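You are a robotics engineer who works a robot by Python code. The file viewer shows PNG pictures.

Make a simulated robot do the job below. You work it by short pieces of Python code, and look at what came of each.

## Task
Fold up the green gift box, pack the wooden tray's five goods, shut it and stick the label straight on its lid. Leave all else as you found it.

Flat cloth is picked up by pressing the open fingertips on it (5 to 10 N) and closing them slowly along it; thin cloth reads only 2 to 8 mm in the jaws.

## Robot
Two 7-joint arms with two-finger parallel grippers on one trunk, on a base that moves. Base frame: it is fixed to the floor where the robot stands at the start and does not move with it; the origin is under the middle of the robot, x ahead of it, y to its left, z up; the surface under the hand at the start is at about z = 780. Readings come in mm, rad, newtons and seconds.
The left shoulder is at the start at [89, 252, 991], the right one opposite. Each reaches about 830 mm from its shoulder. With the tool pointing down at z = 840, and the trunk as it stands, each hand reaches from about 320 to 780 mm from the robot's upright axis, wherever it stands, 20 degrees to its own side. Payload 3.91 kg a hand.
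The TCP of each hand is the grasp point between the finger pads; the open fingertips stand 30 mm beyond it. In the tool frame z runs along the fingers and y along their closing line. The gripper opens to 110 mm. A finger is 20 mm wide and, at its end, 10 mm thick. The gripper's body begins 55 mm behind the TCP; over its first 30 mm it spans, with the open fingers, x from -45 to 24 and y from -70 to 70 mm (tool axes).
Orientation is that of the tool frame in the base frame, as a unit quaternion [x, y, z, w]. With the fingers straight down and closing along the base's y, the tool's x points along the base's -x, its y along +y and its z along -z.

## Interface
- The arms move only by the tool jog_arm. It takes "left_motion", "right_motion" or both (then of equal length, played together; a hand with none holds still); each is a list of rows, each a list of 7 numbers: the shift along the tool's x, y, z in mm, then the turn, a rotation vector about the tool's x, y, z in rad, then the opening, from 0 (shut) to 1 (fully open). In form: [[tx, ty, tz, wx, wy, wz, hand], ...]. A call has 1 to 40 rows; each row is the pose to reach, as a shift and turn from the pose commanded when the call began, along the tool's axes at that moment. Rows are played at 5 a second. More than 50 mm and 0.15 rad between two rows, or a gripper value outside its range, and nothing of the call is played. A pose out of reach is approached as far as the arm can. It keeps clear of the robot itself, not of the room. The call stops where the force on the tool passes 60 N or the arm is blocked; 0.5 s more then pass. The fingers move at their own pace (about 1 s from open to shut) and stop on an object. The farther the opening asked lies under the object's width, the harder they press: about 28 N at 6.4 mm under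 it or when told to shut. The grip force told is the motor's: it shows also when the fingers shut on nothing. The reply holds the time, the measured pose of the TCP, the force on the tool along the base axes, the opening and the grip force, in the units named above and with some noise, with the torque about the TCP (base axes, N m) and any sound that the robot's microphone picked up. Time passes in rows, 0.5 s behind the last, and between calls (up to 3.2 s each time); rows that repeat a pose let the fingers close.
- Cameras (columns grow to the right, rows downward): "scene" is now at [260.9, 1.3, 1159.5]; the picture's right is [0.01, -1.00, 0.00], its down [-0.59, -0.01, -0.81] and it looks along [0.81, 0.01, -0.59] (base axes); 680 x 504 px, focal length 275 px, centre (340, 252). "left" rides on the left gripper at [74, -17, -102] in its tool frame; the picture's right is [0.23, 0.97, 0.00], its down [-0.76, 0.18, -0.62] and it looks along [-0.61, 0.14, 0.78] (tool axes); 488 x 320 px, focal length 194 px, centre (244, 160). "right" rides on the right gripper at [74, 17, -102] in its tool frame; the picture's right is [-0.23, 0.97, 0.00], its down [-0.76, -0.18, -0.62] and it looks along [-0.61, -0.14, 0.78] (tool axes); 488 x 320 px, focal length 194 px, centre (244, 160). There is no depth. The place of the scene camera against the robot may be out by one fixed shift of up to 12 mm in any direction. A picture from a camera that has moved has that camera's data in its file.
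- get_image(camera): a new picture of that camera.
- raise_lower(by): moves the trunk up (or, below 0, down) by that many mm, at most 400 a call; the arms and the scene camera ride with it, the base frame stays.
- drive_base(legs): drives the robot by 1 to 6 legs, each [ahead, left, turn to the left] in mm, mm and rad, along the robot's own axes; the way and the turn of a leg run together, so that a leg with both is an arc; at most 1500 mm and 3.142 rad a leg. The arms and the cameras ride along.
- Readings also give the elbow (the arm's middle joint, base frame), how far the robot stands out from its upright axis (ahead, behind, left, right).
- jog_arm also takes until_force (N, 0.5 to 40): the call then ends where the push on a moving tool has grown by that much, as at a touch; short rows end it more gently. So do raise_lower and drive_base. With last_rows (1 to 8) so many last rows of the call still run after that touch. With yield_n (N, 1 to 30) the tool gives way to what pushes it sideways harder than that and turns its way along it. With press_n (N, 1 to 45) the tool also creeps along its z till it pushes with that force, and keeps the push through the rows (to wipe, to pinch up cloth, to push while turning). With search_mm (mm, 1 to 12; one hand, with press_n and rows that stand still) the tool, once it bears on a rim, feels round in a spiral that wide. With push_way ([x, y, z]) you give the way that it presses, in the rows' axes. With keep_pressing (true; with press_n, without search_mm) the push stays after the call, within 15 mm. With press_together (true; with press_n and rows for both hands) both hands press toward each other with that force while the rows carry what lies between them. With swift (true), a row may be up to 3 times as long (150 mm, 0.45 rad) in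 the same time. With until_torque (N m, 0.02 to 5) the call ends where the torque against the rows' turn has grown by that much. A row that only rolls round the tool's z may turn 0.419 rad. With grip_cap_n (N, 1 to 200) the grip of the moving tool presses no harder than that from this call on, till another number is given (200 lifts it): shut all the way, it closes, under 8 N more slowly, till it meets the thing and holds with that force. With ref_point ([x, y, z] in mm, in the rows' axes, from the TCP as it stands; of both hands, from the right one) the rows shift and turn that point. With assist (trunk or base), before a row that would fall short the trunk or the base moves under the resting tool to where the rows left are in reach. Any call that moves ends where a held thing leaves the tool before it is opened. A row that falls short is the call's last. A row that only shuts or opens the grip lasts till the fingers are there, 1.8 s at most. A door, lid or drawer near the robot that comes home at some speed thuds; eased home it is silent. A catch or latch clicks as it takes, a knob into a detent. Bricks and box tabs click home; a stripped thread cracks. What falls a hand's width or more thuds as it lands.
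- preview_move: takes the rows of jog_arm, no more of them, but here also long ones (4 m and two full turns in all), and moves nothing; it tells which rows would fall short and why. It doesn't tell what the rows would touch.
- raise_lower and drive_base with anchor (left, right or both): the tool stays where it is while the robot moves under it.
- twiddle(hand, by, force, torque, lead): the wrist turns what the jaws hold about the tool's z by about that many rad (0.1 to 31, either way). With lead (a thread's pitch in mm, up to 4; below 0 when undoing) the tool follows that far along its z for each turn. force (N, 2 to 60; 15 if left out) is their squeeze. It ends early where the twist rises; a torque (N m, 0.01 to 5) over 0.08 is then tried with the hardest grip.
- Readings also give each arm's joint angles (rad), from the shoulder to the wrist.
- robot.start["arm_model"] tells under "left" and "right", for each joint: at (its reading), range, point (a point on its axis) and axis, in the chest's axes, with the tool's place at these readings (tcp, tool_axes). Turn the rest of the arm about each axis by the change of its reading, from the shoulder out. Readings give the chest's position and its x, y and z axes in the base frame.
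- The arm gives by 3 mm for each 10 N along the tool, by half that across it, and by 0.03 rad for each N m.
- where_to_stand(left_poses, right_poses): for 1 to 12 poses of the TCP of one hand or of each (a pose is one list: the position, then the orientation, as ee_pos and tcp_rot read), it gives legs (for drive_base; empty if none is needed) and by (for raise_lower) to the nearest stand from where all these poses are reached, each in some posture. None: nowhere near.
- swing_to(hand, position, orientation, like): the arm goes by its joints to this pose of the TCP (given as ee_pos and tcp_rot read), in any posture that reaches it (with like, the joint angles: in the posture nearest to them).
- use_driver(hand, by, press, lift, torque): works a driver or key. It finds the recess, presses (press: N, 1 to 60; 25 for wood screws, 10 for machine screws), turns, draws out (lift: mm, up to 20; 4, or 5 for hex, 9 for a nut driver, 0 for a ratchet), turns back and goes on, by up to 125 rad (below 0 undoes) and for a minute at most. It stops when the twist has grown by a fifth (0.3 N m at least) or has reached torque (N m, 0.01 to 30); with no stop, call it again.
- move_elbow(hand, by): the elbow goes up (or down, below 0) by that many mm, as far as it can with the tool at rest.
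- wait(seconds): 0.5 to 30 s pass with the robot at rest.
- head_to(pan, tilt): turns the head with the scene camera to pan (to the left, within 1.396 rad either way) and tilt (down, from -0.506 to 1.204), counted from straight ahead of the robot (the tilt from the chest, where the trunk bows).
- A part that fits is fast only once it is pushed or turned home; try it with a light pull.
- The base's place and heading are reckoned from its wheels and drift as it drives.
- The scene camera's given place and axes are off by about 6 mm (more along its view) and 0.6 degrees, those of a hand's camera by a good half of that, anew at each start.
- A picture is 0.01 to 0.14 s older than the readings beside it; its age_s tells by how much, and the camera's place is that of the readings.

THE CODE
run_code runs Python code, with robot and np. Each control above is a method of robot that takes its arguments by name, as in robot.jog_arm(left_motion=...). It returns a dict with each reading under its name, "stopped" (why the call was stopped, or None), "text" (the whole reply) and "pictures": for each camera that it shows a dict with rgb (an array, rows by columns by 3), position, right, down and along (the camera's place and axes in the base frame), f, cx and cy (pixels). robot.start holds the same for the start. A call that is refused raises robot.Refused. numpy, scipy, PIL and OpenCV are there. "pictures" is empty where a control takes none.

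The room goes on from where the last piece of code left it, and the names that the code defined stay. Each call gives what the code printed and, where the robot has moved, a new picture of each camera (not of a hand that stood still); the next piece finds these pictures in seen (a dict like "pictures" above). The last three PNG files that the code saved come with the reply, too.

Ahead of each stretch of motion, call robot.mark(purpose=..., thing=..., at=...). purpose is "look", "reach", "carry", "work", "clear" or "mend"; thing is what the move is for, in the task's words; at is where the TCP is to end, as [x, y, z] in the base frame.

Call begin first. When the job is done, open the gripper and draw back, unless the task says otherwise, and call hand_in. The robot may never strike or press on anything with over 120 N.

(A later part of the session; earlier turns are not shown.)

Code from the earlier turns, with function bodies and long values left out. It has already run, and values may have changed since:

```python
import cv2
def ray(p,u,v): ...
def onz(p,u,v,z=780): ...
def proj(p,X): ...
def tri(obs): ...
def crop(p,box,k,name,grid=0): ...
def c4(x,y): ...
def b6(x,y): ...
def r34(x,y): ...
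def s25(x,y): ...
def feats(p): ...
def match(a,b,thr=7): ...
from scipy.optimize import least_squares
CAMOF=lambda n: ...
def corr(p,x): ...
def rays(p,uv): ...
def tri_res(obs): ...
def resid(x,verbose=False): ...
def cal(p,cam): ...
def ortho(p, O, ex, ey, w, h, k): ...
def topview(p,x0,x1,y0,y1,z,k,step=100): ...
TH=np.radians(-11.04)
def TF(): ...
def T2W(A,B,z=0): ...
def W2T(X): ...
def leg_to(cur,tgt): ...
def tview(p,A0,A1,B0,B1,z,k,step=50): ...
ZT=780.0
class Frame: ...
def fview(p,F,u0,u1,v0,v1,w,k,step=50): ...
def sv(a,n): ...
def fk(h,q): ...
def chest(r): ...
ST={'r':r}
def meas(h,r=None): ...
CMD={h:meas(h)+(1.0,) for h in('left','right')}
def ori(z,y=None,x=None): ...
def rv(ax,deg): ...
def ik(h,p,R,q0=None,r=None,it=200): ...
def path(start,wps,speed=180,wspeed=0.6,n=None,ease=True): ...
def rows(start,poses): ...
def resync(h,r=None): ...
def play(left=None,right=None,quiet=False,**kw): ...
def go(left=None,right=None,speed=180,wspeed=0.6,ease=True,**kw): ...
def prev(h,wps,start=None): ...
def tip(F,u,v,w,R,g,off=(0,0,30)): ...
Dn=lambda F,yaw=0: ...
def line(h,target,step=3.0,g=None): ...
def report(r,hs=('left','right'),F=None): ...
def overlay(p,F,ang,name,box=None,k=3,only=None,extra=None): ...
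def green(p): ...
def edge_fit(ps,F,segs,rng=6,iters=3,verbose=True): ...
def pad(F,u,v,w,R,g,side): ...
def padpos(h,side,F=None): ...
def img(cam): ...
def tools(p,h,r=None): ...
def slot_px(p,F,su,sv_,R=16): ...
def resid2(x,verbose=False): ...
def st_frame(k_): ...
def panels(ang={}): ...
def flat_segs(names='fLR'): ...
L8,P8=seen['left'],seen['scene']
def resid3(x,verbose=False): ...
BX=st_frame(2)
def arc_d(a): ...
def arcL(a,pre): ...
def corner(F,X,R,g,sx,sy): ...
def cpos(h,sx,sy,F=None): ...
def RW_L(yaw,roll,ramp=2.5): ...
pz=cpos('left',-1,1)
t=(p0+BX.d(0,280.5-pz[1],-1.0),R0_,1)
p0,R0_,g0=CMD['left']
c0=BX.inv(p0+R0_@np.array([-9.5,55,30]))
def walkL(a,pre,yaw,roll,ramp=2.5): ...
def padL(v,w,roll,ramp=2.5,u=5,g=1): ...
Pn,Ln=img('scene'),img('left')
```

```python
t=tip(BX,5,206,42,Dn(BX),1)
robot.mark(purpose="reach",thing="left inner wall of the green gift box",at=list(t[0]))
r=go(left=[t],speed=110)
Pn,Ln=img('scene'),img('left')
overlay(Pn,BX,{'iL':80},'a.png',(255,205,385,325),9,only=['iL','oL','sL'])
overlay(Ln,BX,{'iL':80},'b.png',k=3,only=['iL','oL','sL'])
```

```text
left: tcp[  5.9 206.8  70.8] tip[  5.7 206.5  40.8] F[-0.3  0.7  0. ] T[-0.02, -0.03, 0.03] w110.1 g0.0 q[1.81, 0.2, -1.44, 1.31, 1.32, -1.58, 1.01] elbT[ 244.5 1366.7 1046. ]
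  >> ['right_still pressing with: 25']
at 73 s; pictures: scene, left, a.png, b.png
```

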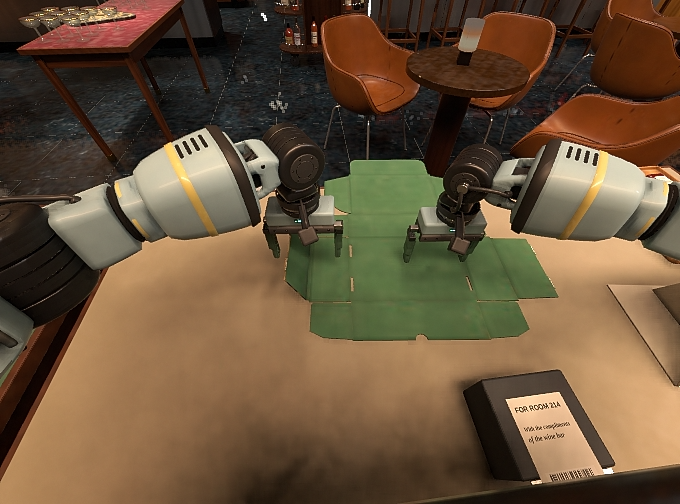

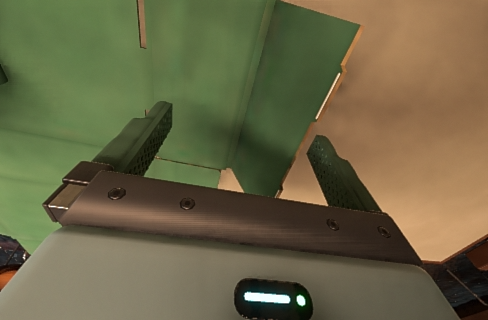

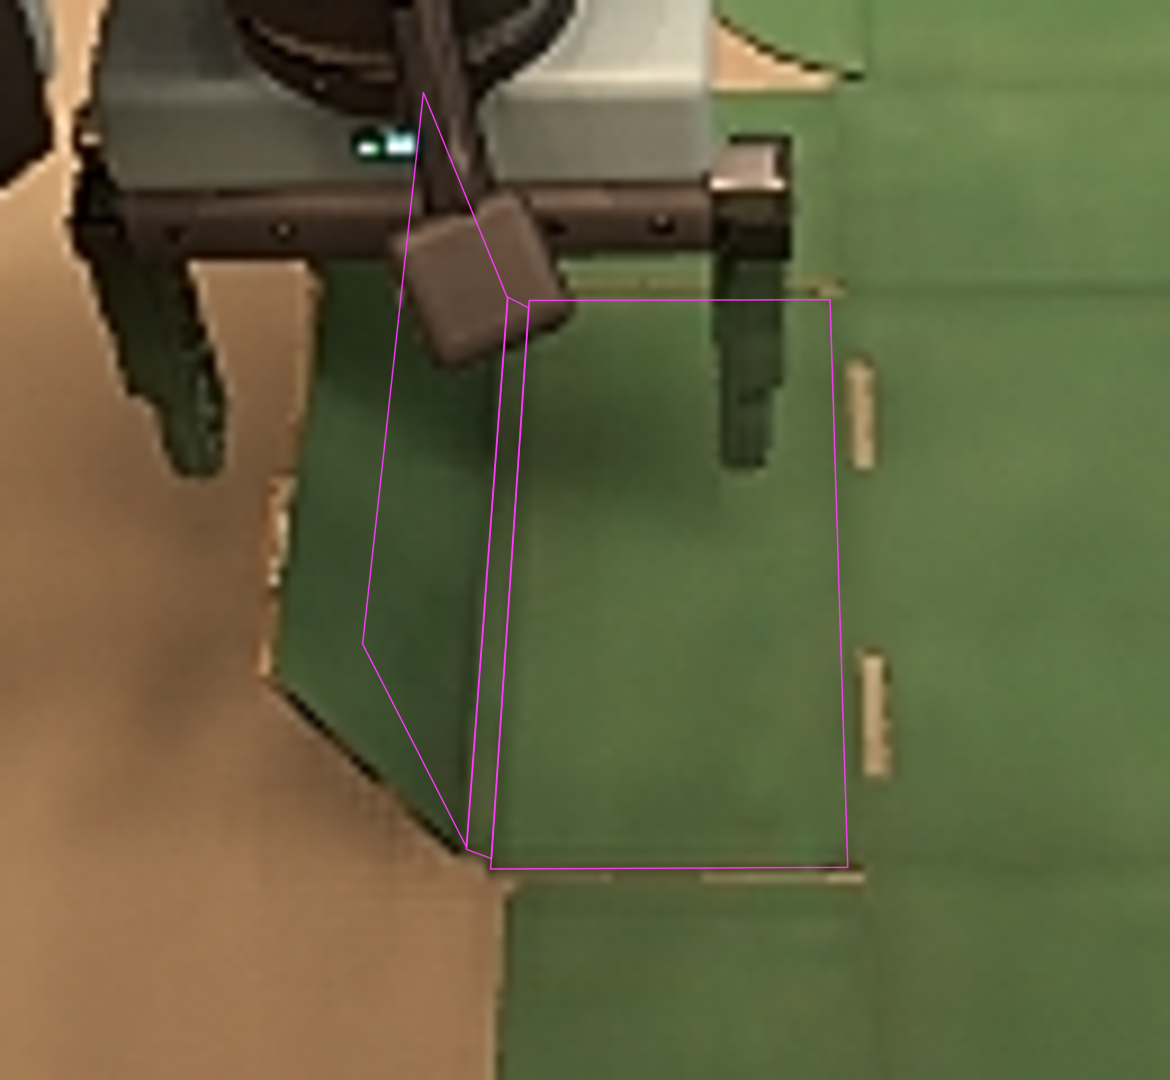

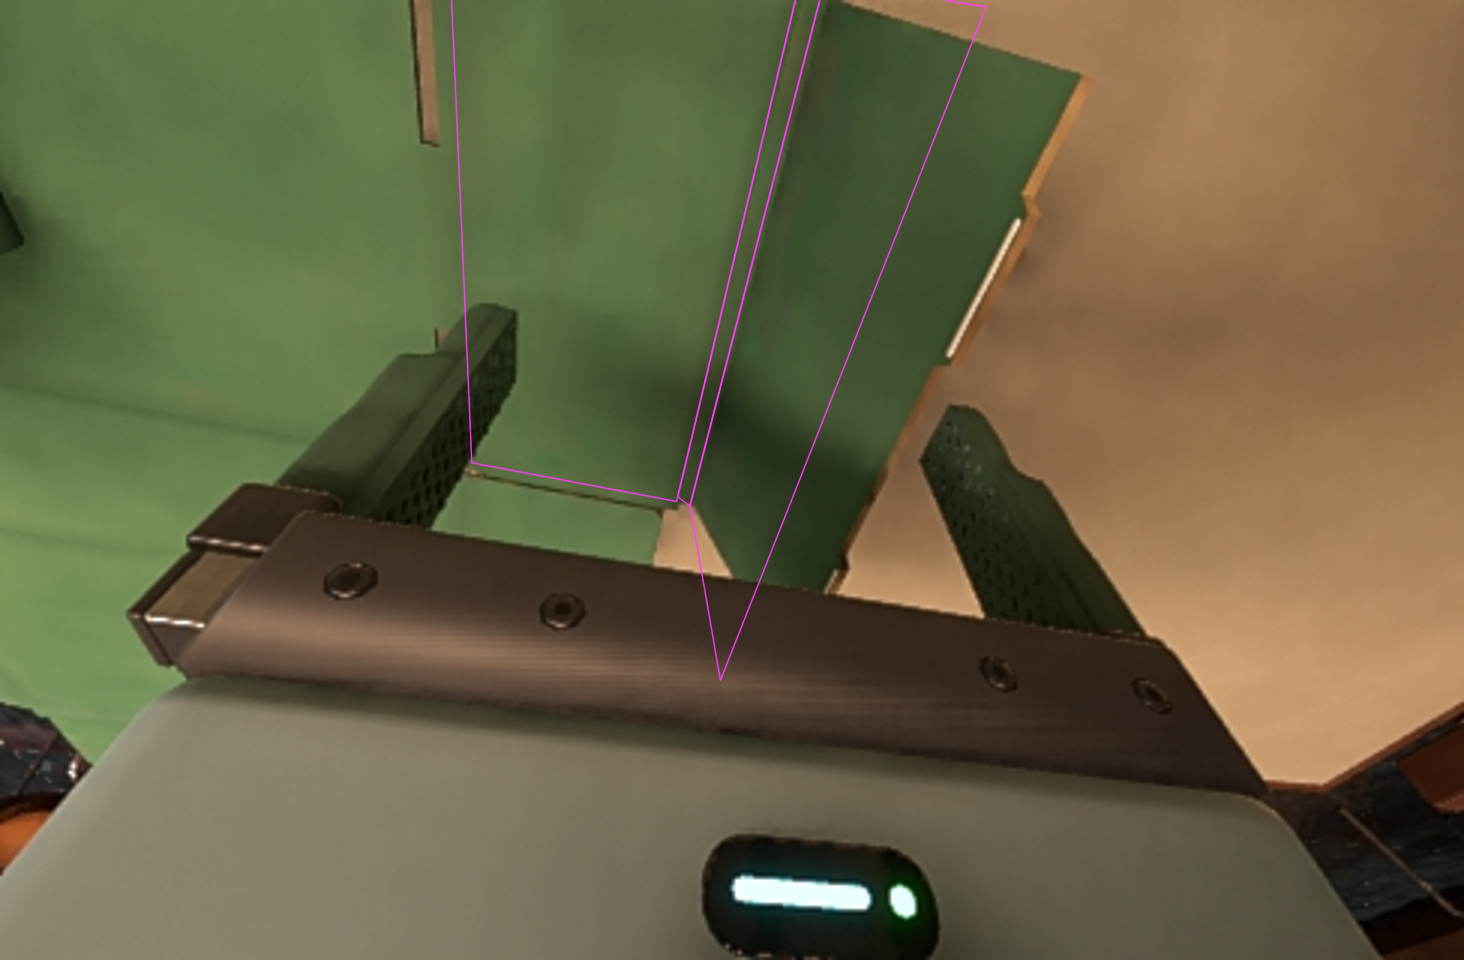

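```python
Pn=cal(P8,'scene')
crop(Pn,(450,360,630,500),7,'a.png',grid=20)
for n,(u,v,z) in dict(backLtop=(481,380,857),backRtop=(561,371,857),backLbot=(463,393,780),frontLbot=(494,478,780),cardfoot=(608,285,782),tabFL=(140,199,780)).items(): print(n,W2T(onz(Pn,u,v,z)))
def boxpts(x0,x1,y0,y1,z0,z1,st=8):
    g=[np.linspace(a,b,max(2,int(abs(b-a)/st)+1)) for a,b in((x0,x1),(y0,y1),(z0,z1))]
    P=np.stack(np.meshgrid(*g,indexing='ij'),-1).reshape(-1,3)
    m=(P[:,0]==x0)|(P[:,0]==x1)|(P[:,1]==y0)|(P[:,1]==y1)|(P[:,2]==z0)|(P[:,2]==z1)
    return P[m]
def gripper(h,g):
    w=g*55;cy=-17 if h=='left' else 17
    G={'f+':np.r_[boxpts(-10,10,w,w+10,5,30,5),boxpts(-11,11,w,w+15,-55,5)],'f-':np.r_[boxpts(-10,10,-w-10,-w,5,30,5),boxpts(-11,11,-w-15,-w,-55,5)]}
    G['body']=np.r_[boxpts(-25,25,-63,63,-110,-55),boxpts(-45,-25,-22,22,-105,-60),boxpts(-12,12,-w-15,w+15,-70,-50)]
    G['cam']=boxpts(58,100,cy-20,cy+20,-130,-92)
    a=np.linspace(0,2*np.pi,24,endpoint=False)
    W=[np.c_[44*np.cos(a),44*np.sin(a),np.full(24,z)] for z in(-115,-130,-145)]
    W+=[np.c_[62*np.cos(a)*np.cos(e),62*np.sin(a)*np.cos(e),np.full(24,-190+62*np.sin(e))] for e in np.radians([-75,-50,-25,0,25,50])]
    G['wrist']=np.concatenate(W)
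    return G
from matplotlib.path import Path as MPath
```

```text
backLtop [147.4 869.7 857. ]
backRtop [149.3 754.  857. ]
backLbot [145.9 867.  780. ]
frontLbot [ 41.6 862.7 780. ]
cardfoot [313.1 503.5 782. ]
tabFL [ 657.7 1535.1  780. ]
Traceback (most recent call last):
  File "code45", line 20, in <module>
    from matplotlib.path import Path as MPath
ModuleNotFoundError: No module named 'matplotlib'
at 73 s; pictures: a.png
```

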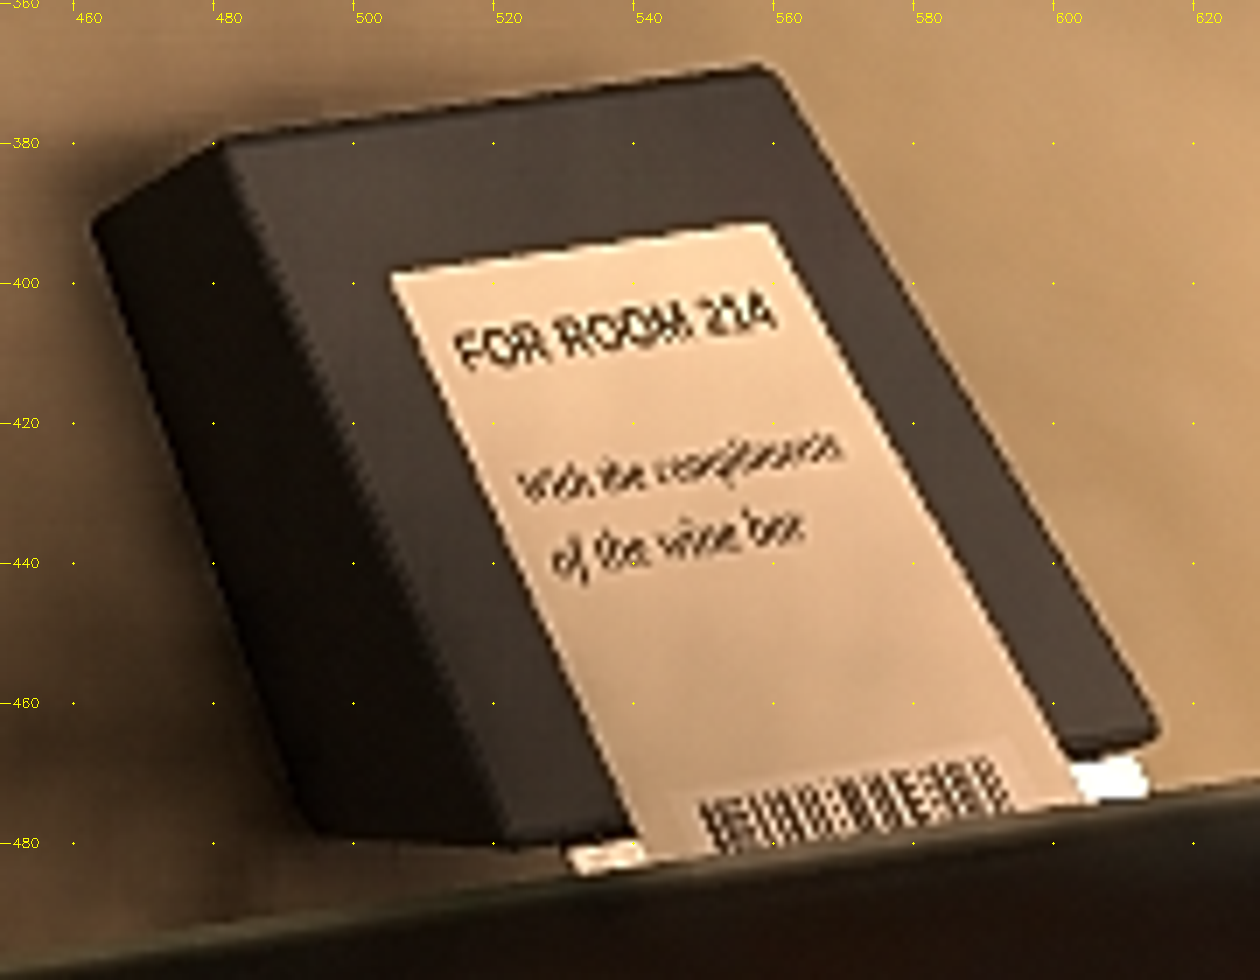

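```python
from scipy.spatial import cKDTree
def polypts(P,st=4):
    n=np.cross(P[1]-P[0],P[-1]-P[0]);n/=np.linalg.norm(n);e1=(P[1]-P[0])/np.linalg.norm(P[1]-P[0]);e2=np.cross(n,e1)
    Q=np.c_[(P-P[0])@e1,(P-P[0])@e2].astype(np.float32)
    xs=np.arange(Q[:,0].min(),Q[:,0].max()+st,st);ys=np.arange(Q[:,1].min(),Q[:,1].max()+st,st)
    pts=[(x,y) for x in xs for y in ys if cv2.pointPolygonTest(Q,(float(x),float(y)),False)>=0]
    for i in range(len(Q)):
        a,b=Q[i],Q[(i+1)%len(Q)];m=max(2,int(np.linalg.norm(b-a)/st)+1);pts+=list(a+np.linspace(0,1,m)[:,None]*(b-a))
    pts=np.array(pts);return P[0]+pts[:,:1]*e1+pts[:,1:]*e2
def clear(h,pose,F,ang,skip=(),lim=15,other=None):
    p,R,g=pose;G={k:F.inv(p+v@R.T) for k,v in gripper(h,g).items()}
    out=[]
    for n,P in panels(ang).items():
        if n.startswith('slot') or n in skip: continue
        T=cKDTree(polypts(P))
        for k,v in G.items():
            d=T.query(v)[0].min()
            if d<lim: out.append(f'{k}/{n}:{d:.0f}')
    for k,v in G.items():
        if v[:,2].min()<lim: out.append(f'{k}/table:{v[:,2].min():.0f}')
    if other is not None:
        h2='left' if h=='right' else 'right';p2,R2_,g2=other
        T=cKDTree(np.concatenate([F.inv(p2+v@R2_.T) for v in gripper(h2,g2).values()]))
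        out.append('hand:%.0f'%min(T.query(v)[0].min() for v in G.values()))
    return out
BN=Frame(T2W(280,1120,ZT),TH+np.radians(0.7))
def lean(F,az,deg,yaw=0):
    """tool down with given yaw, then leaned so that the wrist moves toward azimuth az (deg, box frame)"""
    a=np.radians(az);return rv(F.d(-np.sin(a),np.cos(a),0),deg)@Dn(F,yaw)
for nm,ps in [('X40',tip(BN,-45,-45,9,lean(BN,180,40),1)),('X40r',tip(BN,-30,-55,9,lean(BN,205,42,25),1)),('X45r',tip(BN,-20,-60,9,lean(BN,215,48,35),1))]:
    q,e,pts=ik('right',ps[0],ps[1]);print(nm,np.round(q,2).tolist(),round(e,1),W2T(pts[3]),W2T(pts[5]))
    print(clear('right',ps,BN,{'b':135,'lid':5,'iL':60}));prev('right',[(CMD['right'][0]+[0,0,30],CMD['right'][1],1),ps])
def od(F,z,x): return F.R@ori(z,x=x)
for nm,ps in [('edge',tip(BN,238,195,0,Dn(BN,-90),0)),('edgeP',pad(BN,238,185,0,lean(BN,90,3),1,1)),('ramp',tip(BN,230,150,40,lean(BN,90,50,-90),0)),('45',tip(BN,186,105,95,od(BN,(-.1,-.95,-.25),(.7,0,-.7)),0)),('90',tip(BN,90,105,110,od(BN,(-.35,-.85,-.4),(1,0,0)),0)),('135',tip(BN,32,100,62,od(BN,(-.3,-.6,-.75),(.7,0,.7)),0))]:
    q,e,pts=ik('left',ps[0],ps[1]);print(nm,np.round(q,2).tolist(),round(e,1),W2T(pts[3]),W2T(pts[5]))
```

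```text
X40 [1.53, 0.2, -1.78, 2.21, -2.82, 1.92, -1.25] 0.0 [214.1 788.4 952.7] [  94.2 1072.7  957.5]
['f+/base:1', 'f-/base:1', 'body/lid:14', 'wrist/lid:13', 'wrist/tuck:2', 'f-/oR:15', 'f+/table:3', 'f-/table:3']
right every row is in reach
X40r [1.8, 0.39, -2.01, 2.32, -2.86, 1.44, -1.4] 0.1 [ 235.3  726.3 1031. ] [ 118.1 1000.9  952.6]
['f+/base:0', 'f-/base:1', 'f+/f:12', 'body/lid:1', 'wrist/lid:1', 'wrist/tuck:2', 'f-/oR:7', 'body/dR:6', 'wrist/dR:5', 'f+/table:2', 'f-/table:2']
right every row is in reach
X45r [1.79, 0.52, -1.96, 2.32, -2.86, 1.22, -1.64] 21.7 [ 219.8  684.6 1034. ] [143.8 973.5 956.3]
['f+/base:2', 'f-/base:1', 'f+/f:13', 'body/lid:2', 'wrist/lid:5', 'wrist/tuck:1', 'cam/efR:14', 'f-/oR:6', 'body/dR:1', 'wrist/dR:3', 'f+/table:2', 'f-/table:2']
right right hand would fall short: row 2 (row 2: joint 5 at its end (1 is at the shoulder); short by 36.0 mm and 0.157 rad; another posture of the arm reaches the last pose; with assist the robot looks for a place from which the rows are in reach)
edge [1.79, 0.39, -1.44, 0.88, 1.36, -1.44, -1.08] 0.0 [ 231.8 1430.4 1045.2] [ 515.6 1317.9 1000. ]
edgeP [1.8, 0.29, -1.43, 0.85, 1.39, -1.43, 0.55] 0.0 [ 240.8 1397.2 1044.6] [ 516.3 1264.5 1002.5]
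ramp [1.72, 0.54, -1.39, 0.78, 2.26, -1.27, -1.58] 0.0 [ 207.1 1477.  1029. ] [ 506.2 1441.3  961.4]
45 [1.73, 0.6, -1.58, 0.89, -0.28, 1.31, 0.52] 0.0 [ 197.3 1494.5 1029.6] [ 484.4 1439.2  930.6]
90 [1.97, 0.74, -1.9, 1.3, 2.85, -1.28, 3.0] 0.0 [ 183.7 1535.  1092.2] [ 443.3 1413.5  977.8]
135 [1.74, 0.85, -1.49, 1.7, 2.06, -1.22, 3.0] 0.0 [ 151.6 1560.7 1050.9] [ 374.8 1352.3 1006. ]
at 73 s; pictures: scene
```

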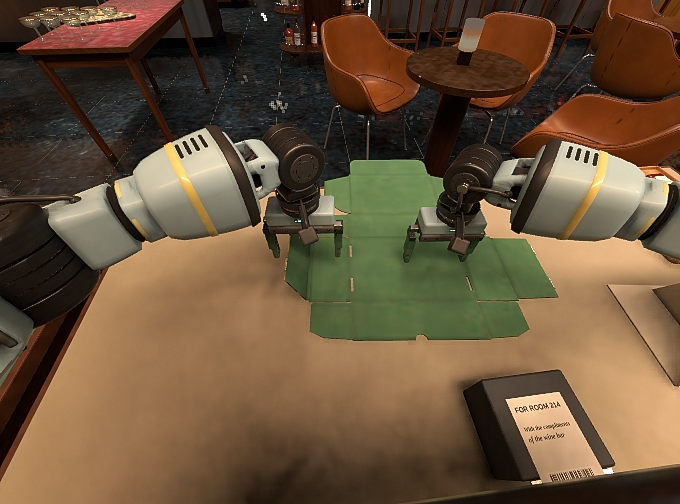

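```python
resync('right');pR,RR_,_=CMD['right']
pm=meas('right')[0]
tL=tip(BX,5,205.5,42,Dn(BX),0)
robot.mark(purpose="reach",thing="left inner wall of the green gift box",at=list(tL[0]))
r=play(left=[(tL[0],tL[1],g) for g in(.8,.6,.4,.2,0,0)],right=[(pR+[0,0,z],RR_,1) for z in(0,0,8,16,24,28)])
def rel(F,pose): return (F.inv(pose[0]),F.R.T@pose[1],pose[2])
def absol(F,rp): return (F.p(*rp[0]),F.R@rp[1],rp[2])
gl=rel(BX,CMD['left'])
Fm=Frame(T2W(368,1085,ZT),TH+np.radians(-1))
robot.mark(purpose="carry",thing="green gift box",at=list(absol(BN,gl)[0]))
RH=lean(BN,180,28)
r=go(left=[absol(Fm,gl),absol(BN,gl)],right=[tip(Fm,0,-50,40,lean(Fm,180,15),1),tip(BN,-20,-45,16,RH,1)],speed=130)
BXo=BX;BX=BN
Pn=img('scene');overlay(Pn,BX,{'iL':90},'a.png',(150,150,520,430),4)
```

```text
!! off right 5.6 0.011
 left: tcp[  5.5 205.6  69.6] tip[  5.4 205.4  39.6] F[0.5 0.4 0.7] T[-0.07, -0.02, 0.0] w2.2 g28.3 q[1.81, 0.2, -1.44, 1.32, 1.32, -1.58, 1.02] elbT[ 246.8 1365.3 1044.4]
 right: tcp[ 17.3 -63.4  47.6] tip[ 17.3 -63.3  17.6] F[-0.2  0.6 -0.2] T[0.01, -0.05, -0.03] w109.7 g0.0 q[1.81, 0.76, -1.53, 1.61, -1.75, 1.44, -2.2] elbT[ 187.6  620.8 1059.8]
 left: tcp[-143.3  416.9   71.6] tip[-143.4  416.7   41.6] F[ 0.1  0.7 -0.1] T[0.03, -0.14, 0.12] w2.2 g27.9 q[1.67, 0.98, -1.39, 2.11, 1.32, -1.56, 1.12] elbT[ 116.3 1588.  1051.6]
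 right: tcp[-158.7  163.7   44.3] tip[-144.6  165.    17.8] F[ 0.6 -1.1 -0.4] T[0.01, -0.02, 0.01] w109.7 g0.1 q[1.75, 0.23, -1.76, 2.13, -2.42, 1.69, -1.23] elbT[ 243.7  779.8 1020. ]
at 80 s; pictures: scene, right, left, a.png
```

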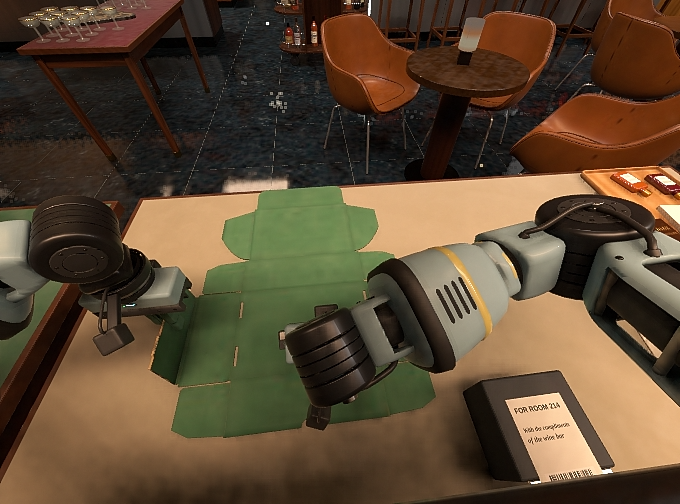

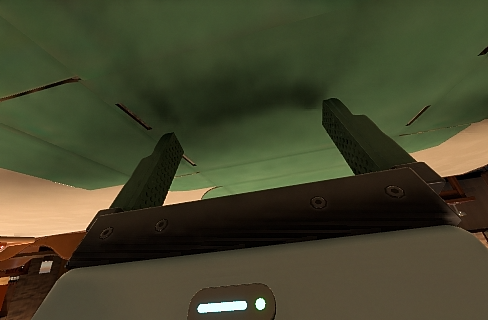

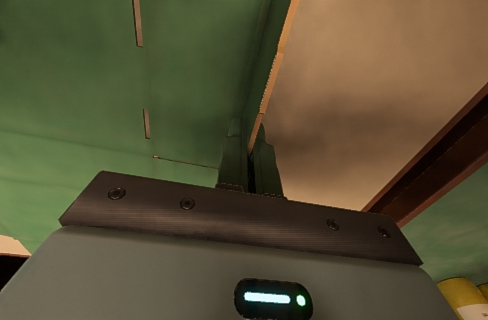

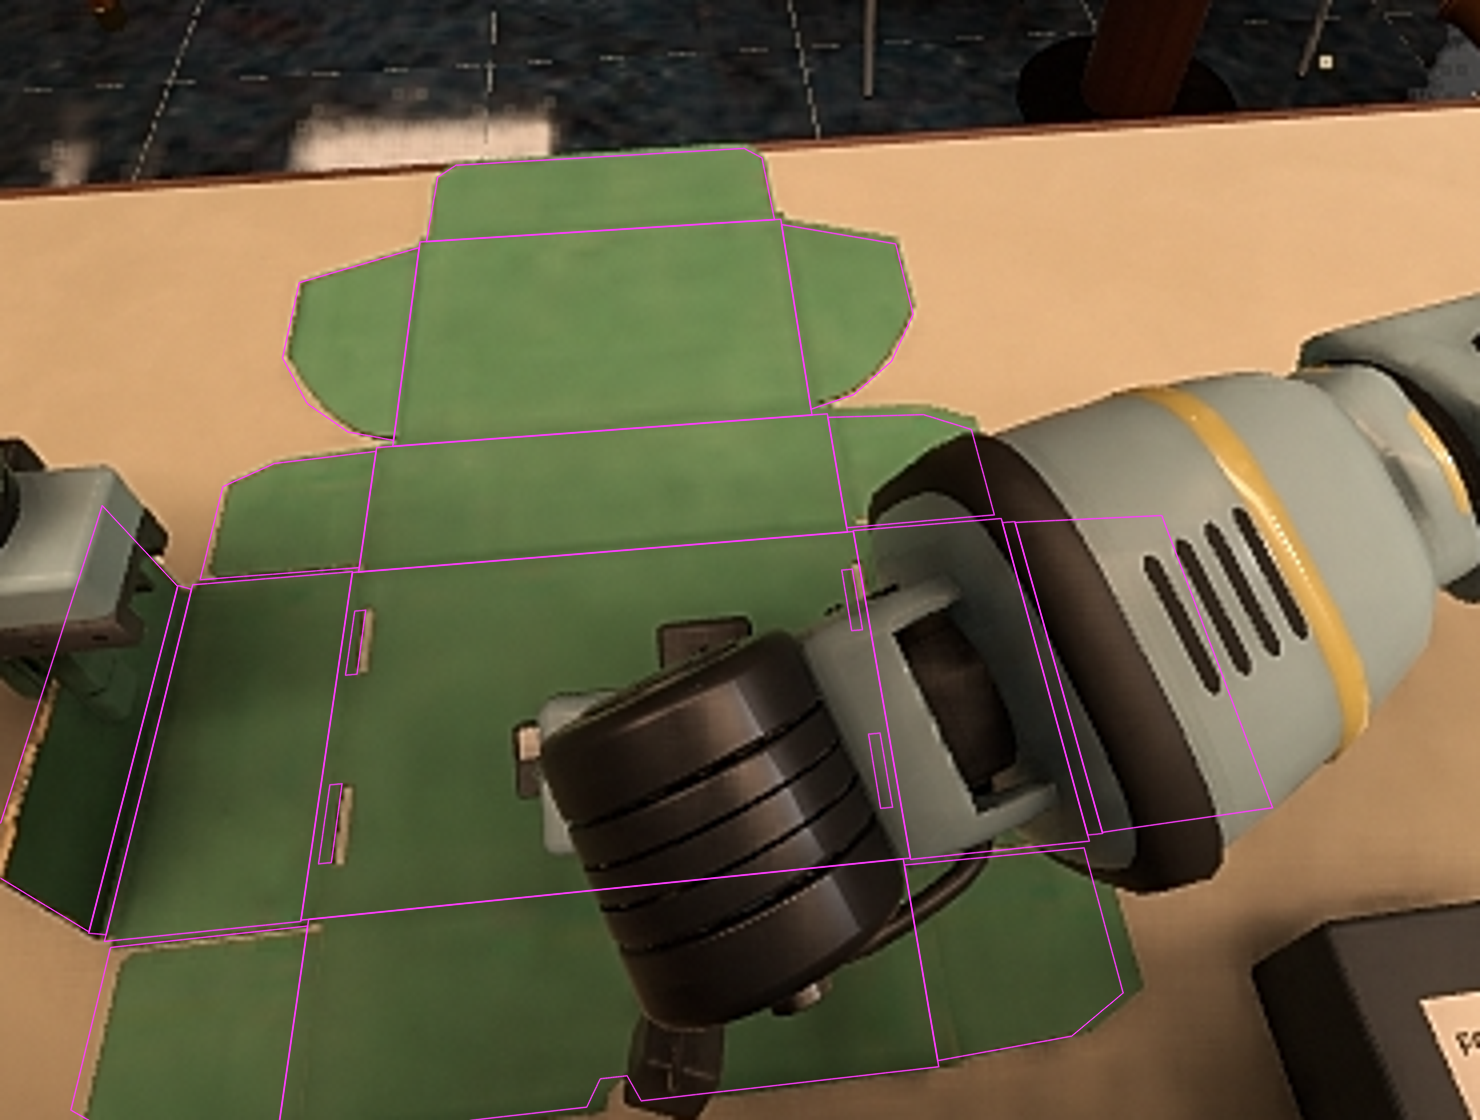

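```python
def lid_segs():
    w=1.5;S=[]
    for sg in(1,-1): S+=[((228,sg*182,w),(283,sg*182,w),(0,sg,0)),((88,sg*198,w),(136,sg*198,w),(0,sg,0))]
    return S
BX=edge_fit([Pn],BX,flat_segs('f')+lid_segs(),rng=10);BX=edge_fit([Pn],BX,flat_segs('f')+lid_segs())
Ln,Rn=cal(seen['left'],'left'),cal(seen['right'],'right')
for p_ in(Ln,Rn,Pn):
    for su in(-1,1):
        for sv_ in(-1,1):
            uv=slot_px(p_,BX,su,sv_)
            if uv is not None: print(su,sv_,BX.inv(onz(p_,*uv,783))-[su*42,sv_*118.2,3])
RH=lean(BX,180,28)
robot.mark(purpose="work",thing="floor of the green gift box",at=list(tip(BX,-20,-45,8,RH,1)[0]))
r=go(right=[tip(BX,-20,-45,8.5,RH,1)],speed=60,quiet=True)
dn_=list(CMD['right'][1].T@np.array([0,0,-1.]))
r=play(right=[CMD['right']]*4,press_n=45,push_way=dn_,keep_pressing=True)
def RD(yaw,roll,ramp=2.5): return rv(BX.d(0,0,1),yaw)@rv(BX.d(0,1,0),-roll)@rv(BX.d(1,0,0),-ramp)@Dn(BX)
t=corner(BX,(252,189,7),RD(-6,0),1,-1,1)
robot.mark(purpose="reach",thing="lid of the green gift box",at=list(t[0]))
p0,R0_,_=CMD['left']
r=play(left=[(p0,R0_,.3),(p0+BX.d(3,6,6),R0_,.6)]+path((p0+BX.d(3,6,6),R0_,.6),[(p0+BX.d(35,6,50),R0_,.9),tip(BX,150,170,75,Dn(BX),1),t],speed=170))
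```

```text
fit 57 rms 0.66 T [ 278.3 1114.3  780. ] yaw 1.53
fit 55 rms 0.57 T [ 278.4 1114.3  780. ] yaw 1.54
1 1 [4.8 3.  0. ]
-1 -1 [1.2 3.5 0. ]
1 1 [-1.3 -5.8  0. ]
-1 1 [1.6 0.1 0. ]
1 1 [ 3.2 -0.   0. ]
 right: tcp[-34.  -45.5  33.3] tip[-19.4 -45.5   7.1] F[-2.1 -7.6 43.4] T[-0.24, -0.19, 0.09] w109.7 g0.0 q[1.73, 0.25, -1.79, 2.13, -2.48, 1.67, -1.23] elbT[ 240.2  770.3 1015.3]
  >> ['left_mean force: [2.78, 0.04, 0.03]', 'right_mean force: [-2.67, -3.94, 23.97]', 'right_still pressing with: 45']
 left: tcp[235.4 136.7  40. ] tip[235.3 135.3  10. ] F[ 0.  -0.9  1. ] T[0.03, 0.02, -0.01] w109.8 g0.1 q[1.77, 0.31, -1.36, 0.89, 1.33, -1.48, 0.48] elbT[ 239.8 1404.  1041.5]
  >> ['right_still pressing with: 45']
at 87 s; pictures: scene, right, left
```

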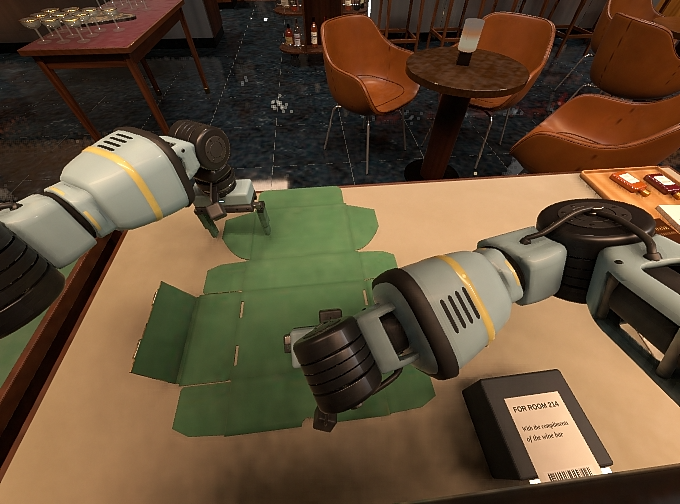

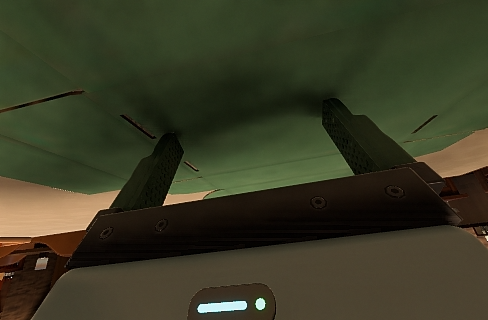

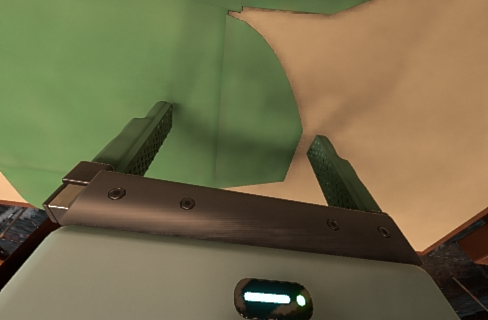

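```python
Ln=cal(seen['left'],'left')
sv(fview(Ln,BX,130,330,70,230,3,5,step=20),'a.png')
print(cpos('left',-1,1),cpos('left',1,1))
overlay(cal(seen['scene'],'scene'),BX,{'iL':58},'b.png',(110,170,330,400),5)
```

```text
[250.2 188.9   7.5] [231.3 190.8   7.5]
at 87 s; pictures: a.png, b.png
```

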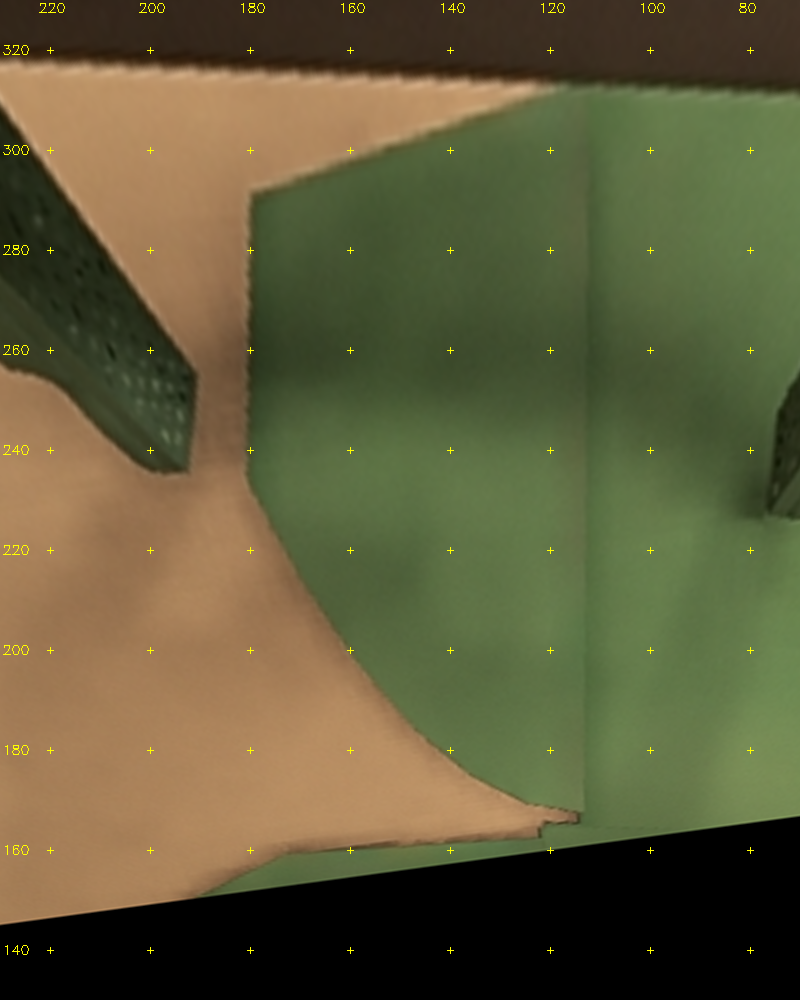

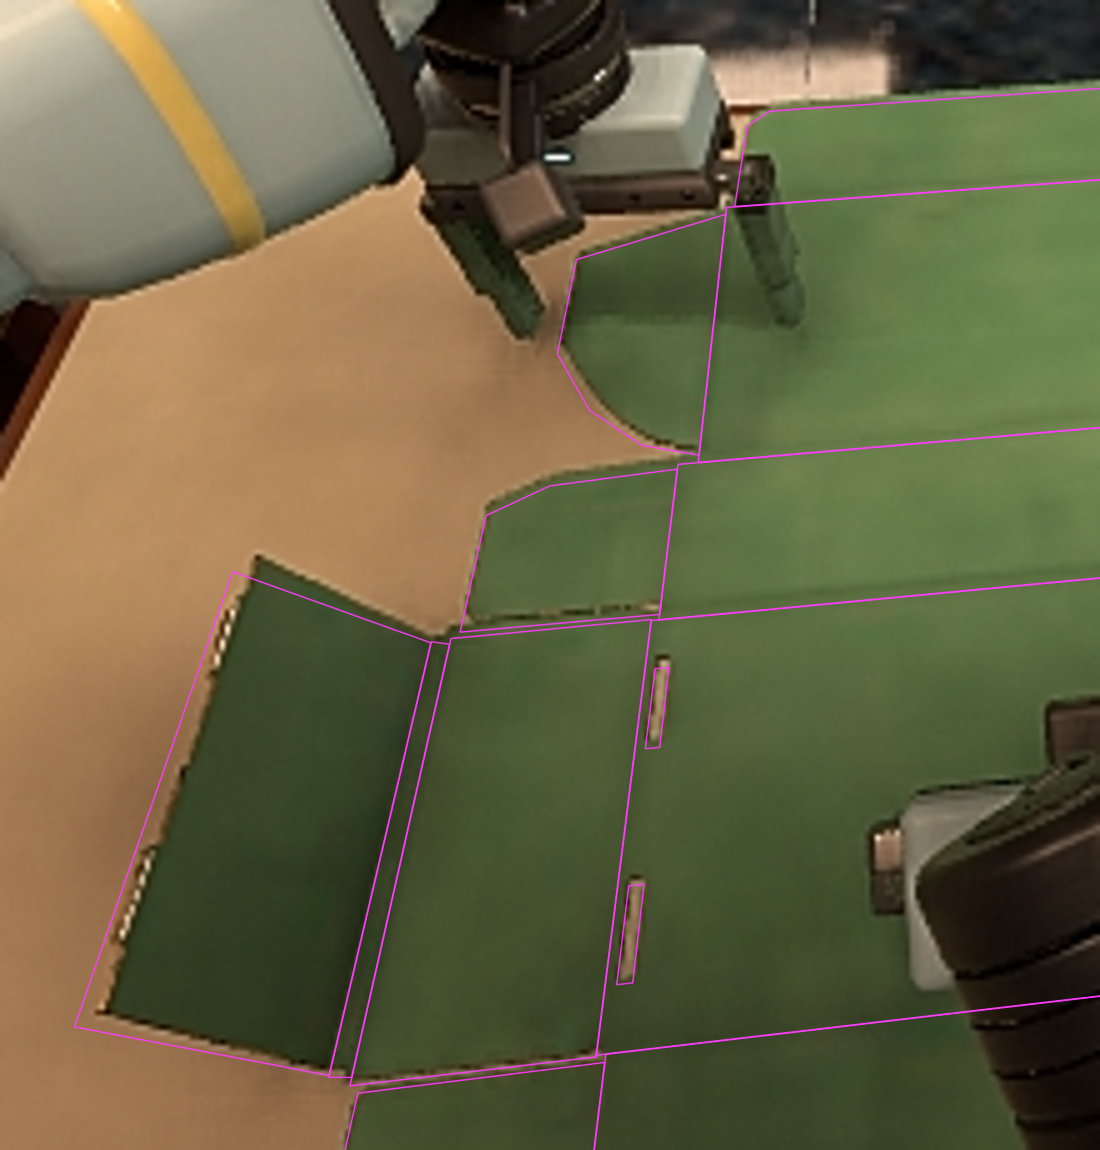

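```python
BX=Frame(BX.p(4,0,0),BX.yaw)
robot.mark(purpose="work",thing="lid of the green gift box",at=list(corner(BX,(255,176,24),RD(3,26),1,-1,1)[0]))
r=play(left=line('left',corner(BX,(255,186,-4),RD(-6,0),1,-1,1),2.5),until_force=2.5,quiet=True)
pz=cpos('left',-1,1);print(pz)
p0,R0_,g0=CMD['left']
t=(p0+BX.d(0,176.5-pz[1],-1.2),R0_,1)
r=play(left=line('left',t,3)+[t,t])
print(cpos('left',-1,1))
```

```text
[250.9 187.1   1.1]
 left: tcp[235.7 126.8  30.5] tip[235.6 125.9   0.5] F[1.3 7.1 1.1] T[0.31, -0.09, 0.05] w109.8 g0.4 q[1.77, 0.26, -1.36, 0.83, 1.31, -1.47, 0.47] elbT[ 242.3 1386.5 1037. ]
  >> ['left_mean force: [1.36, 5.75, 2.16]', 'right_mean force: [-4.12, -8.5, 44.34]', 'right_still pressing with: 45']
[250.2 179.7  -1.1]
at 90 s; pictures: scene, left
```

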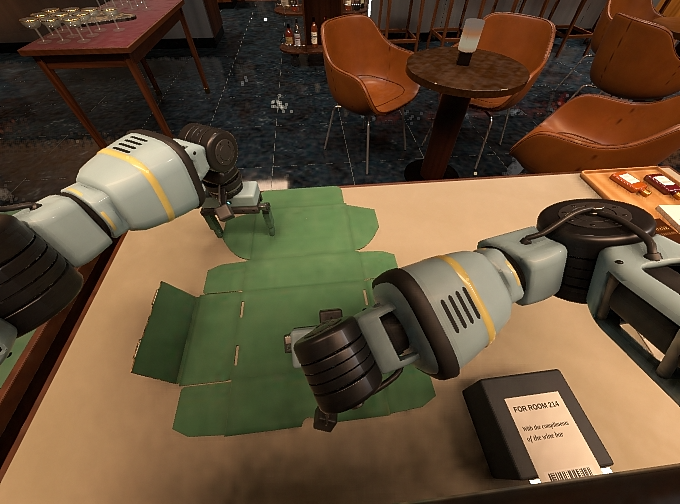

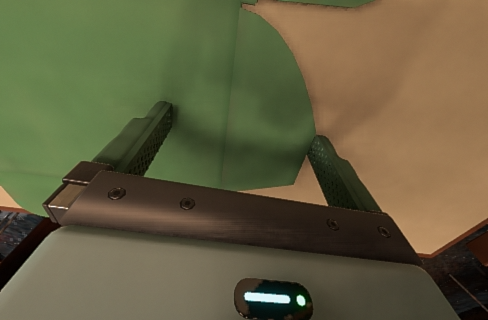

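```python
p0,R0_,g0=CMD['left']
c0=BX.inv(p0+R0_@np.array([-9.5,55,30]))
def walkD(a,pre,yaw,roll,ramp=2.5,rad0=67.):
    a=np.radians(a);rad=rad0-pre
    return corner(BX,c0+[0,rad*np.cos(a)-rad0,rad*np.sin(a)+0.5],RD(yaw,roll,ramp),1,-1,1)
r=play(left=[walkD(2.5,.7,-6,0),walkD(7,.7,-6,1),walkD(11,.7,-6,7),walkD(14,.7,-6,14),walkD(17,.7,-5,21),walkD(19,.5,-1,26),walkD(21,.3,2,26),walkD(23,0,3,26)])
print(cpos('left',-1,1),cpos('left',1,1))
Pn,Ln=img('scene'),img('left')
crop(Ln,(270,100,370,200),10,'a.png')
```

```text
left: tcp[231.9 121.3  51.5] tip[245.  121.   24.5] F[-0.4  8.3  0.7] T[0.25, 0.03, 0.0] w109.8 g0.1 q[1.71, 0.49, -1.4, 1.41, 0.91, -1.24, 1.02] elbT[ 214.5 1461.5 1024.5]
  >> ['right_still pressing with: 45']
[251.9 176.2  27.1] [234.8 175.4  18.8]
at 92 s; pictures: scene, left, a.png
```

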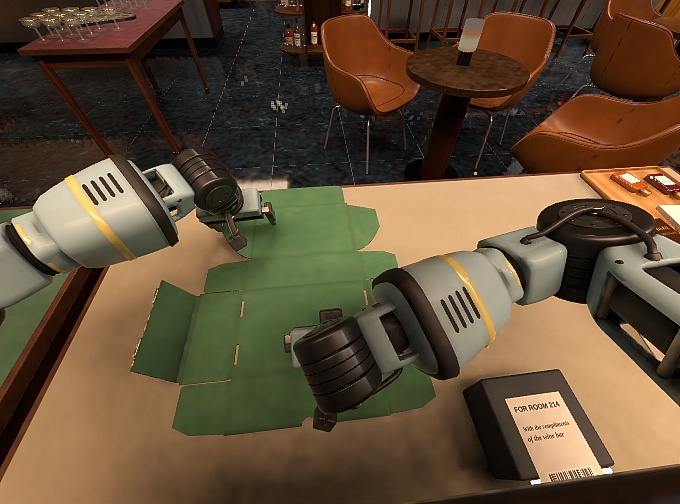

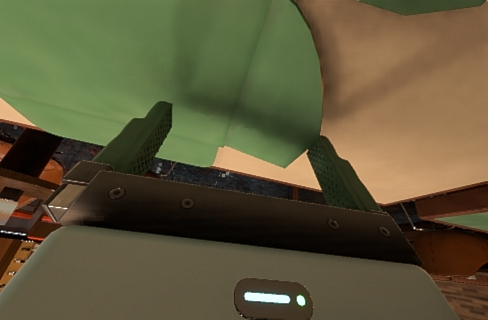

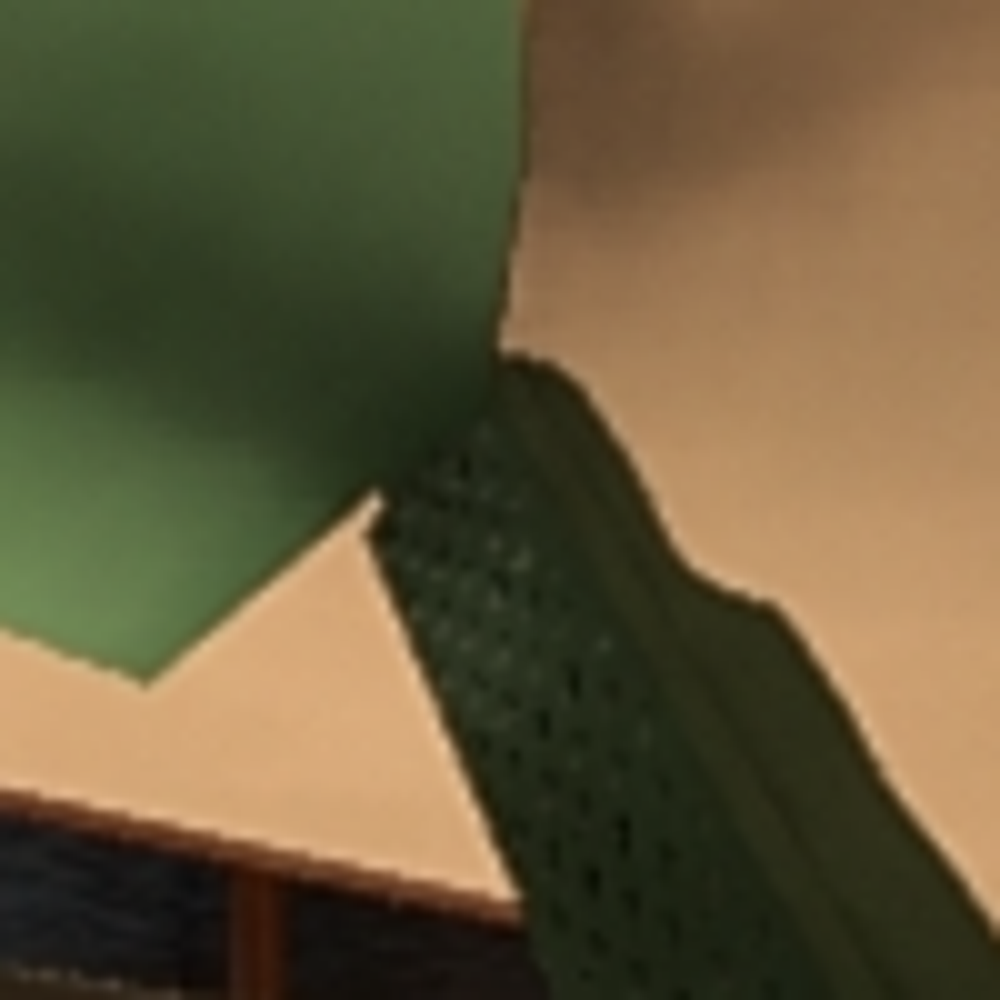

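```python
def lidpose(beta,s_,h,v,roll,ln,g=1):
    b=np.radians(beta)
    return pad(BX,80+s_*np.cos(b)-h*np.sin(b),v,s_*np.sin(b)+h*np.cos(b),RD(0,roll,ln),g,1)
p0,R0_,g0=CMD['left'];c1=BX.inv(p0+R0_@np.array([0,55,30]));print(c1)
W1=[pad(BX,c1[0],c1[1]-2,c1[2]+1,RD(1,26,20),1,1),pad(BX,c1[0],165,29,RD(0,26,36),1,1),lidpose(10,165,18,158,26,45),lidpose(25,165,18,155,28,48)]
W2=[lidpose(45,165,18,154,42,50),lidpose(68,165,16,153,55,55),lidpose(90,165,14,152,65,60)]
q=None
for w_ in W1+W2:
    q,e,pts=ik('left',w_[0],w_[1],q0=q);print(np.round(q,2).tolist(),round(e,1),W2T(pts[3]),W2T(pts[5]))
print(clear('left',W2[-1],BX,{'b':75,'lid':20,'iL':60,'dL':30},other=CMD['right']))
robot.mark(purpose="work",thing="back wall and lid of the green gift box",at=list(W2[-1][0]))
r=go(left=W1,speed=70,wspeed=0.5,ease=False)
print(padpos('left',1))
```

```text
[242.3 170.8  22.4]
[1.7, 0.66, -1.38, 1.49, 1.19, -0.96, 0.8] 0.0 [ 186.4 1508.6 1031. ] [ 420.3 1308.8 1006.1]
[1.68, 0.75, -1.36, 1.44, 1.63, -0.78, 0.39] 0.0 [ 167.7 1533.8 1032.6] [ 425.8 1368.2  998. ]
[1.68, 0.78, -1.35, 1.41, 1.91, -0.77, 0.16] 0.0 [ 161.1 1542.4 1035.3] [ 429.1 1393.1 1001.2]
[1.7, 0.86, -1.32, 1.55, 1.93, -0.76, 0.19] 0.0 [ 146.4 1562.  1047.8] [ 408.4 1399.6 1032.1]
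[1.67, 1.05, -1.32, 1.87, 1.79, -0.53, 0.22] 0.0 [  99.9 1601.7 1059.4] [ 335.8 1403.1 1045.8]
[1.61, 1.24, -1.35, 2.14, 1.85, -0.28, -0.01] 0.0 [  44.5 1632.8 1072. ] [ 261.  1415.6 1037.2]
[1.48, 1.4, -1.37, 2.31, 2.71, -0.13, -1.1] 0.0 [  -5.  1649.6 1082. ] [ 197.1 1427.3 1011.7]
['f+/dL:1', 'hand:107']
  !! off left 2.9 0.009
 left: tcp[195.4 140.7 137.8] tip[204.6 118.4 120. ] F[-0.6  0.8 -1.9] T[0.01, 0.1, 0.05] w109.8 g0.1 q[1.5, 0.8, -1.01, 1.53, 1.75, -0.92, 0.24] elbT[ 139.9 1547.2 1006.3]
  >> ['right_still pressing with: 45']
[223.6 155.1  83.8]
at 94 s; pictures: scene, left
```

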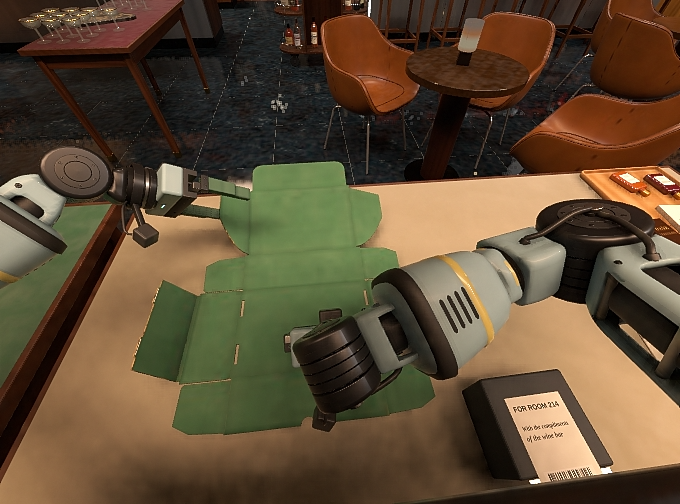

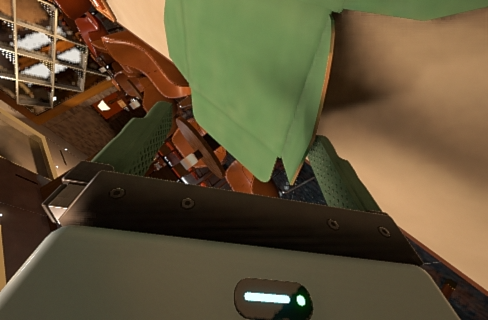

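```python
Pn,Ln=cal(seen['scene'],'scene'),cal(seen['left'],'left')
def fit_angles(obs,keys,ang0,F=None,pose=False):
    """obs: list of (picture, panel, vertex index, (u,v))"""
    F=F or BX
    def mk(x):
        a=dict(ang0);a.update({k:x[i] for i,k in enumerate(keys)})
        F2=Frame(F.p(x[-3],x[-2]),F.yaw+x[-1]/200) if pose else F
        return a,F2
    def f(x):
        a,F2=mk(x);P=panels(a)
        return np.concatenate([proj(p,F2.p(*P[n][i]))-uv for p,n,i,uv in obs]+[(x[:len(keys)]-[ang0.get(k,0) for k in keys])*0.01]+([x[-3:]*0.05] if pose else []))
    so=least_squares(f,np.array([ang0.get(k,0.) for k in keys]+([0,0,0] if pose else []),float))
    a,F2=mk(so.x);print({k:round(float(a[k]),1) for k in keys},'res',np.round(f(so.x)[:2*len(obs)],1), so.x[-3:] if pose else '')
    return a,F2
A_={'b':15,'lid':12,'dL':25,'iL':62}
overlay(Pn,BX,A_,'a.png',(170,140,420,310),6)
overlay(Ln,BX,A_,'b.png',k=3,only=['lid','dL','b','ebL','tuck'])
```

```text
at 94 s; pictures: a.png, b.png
```

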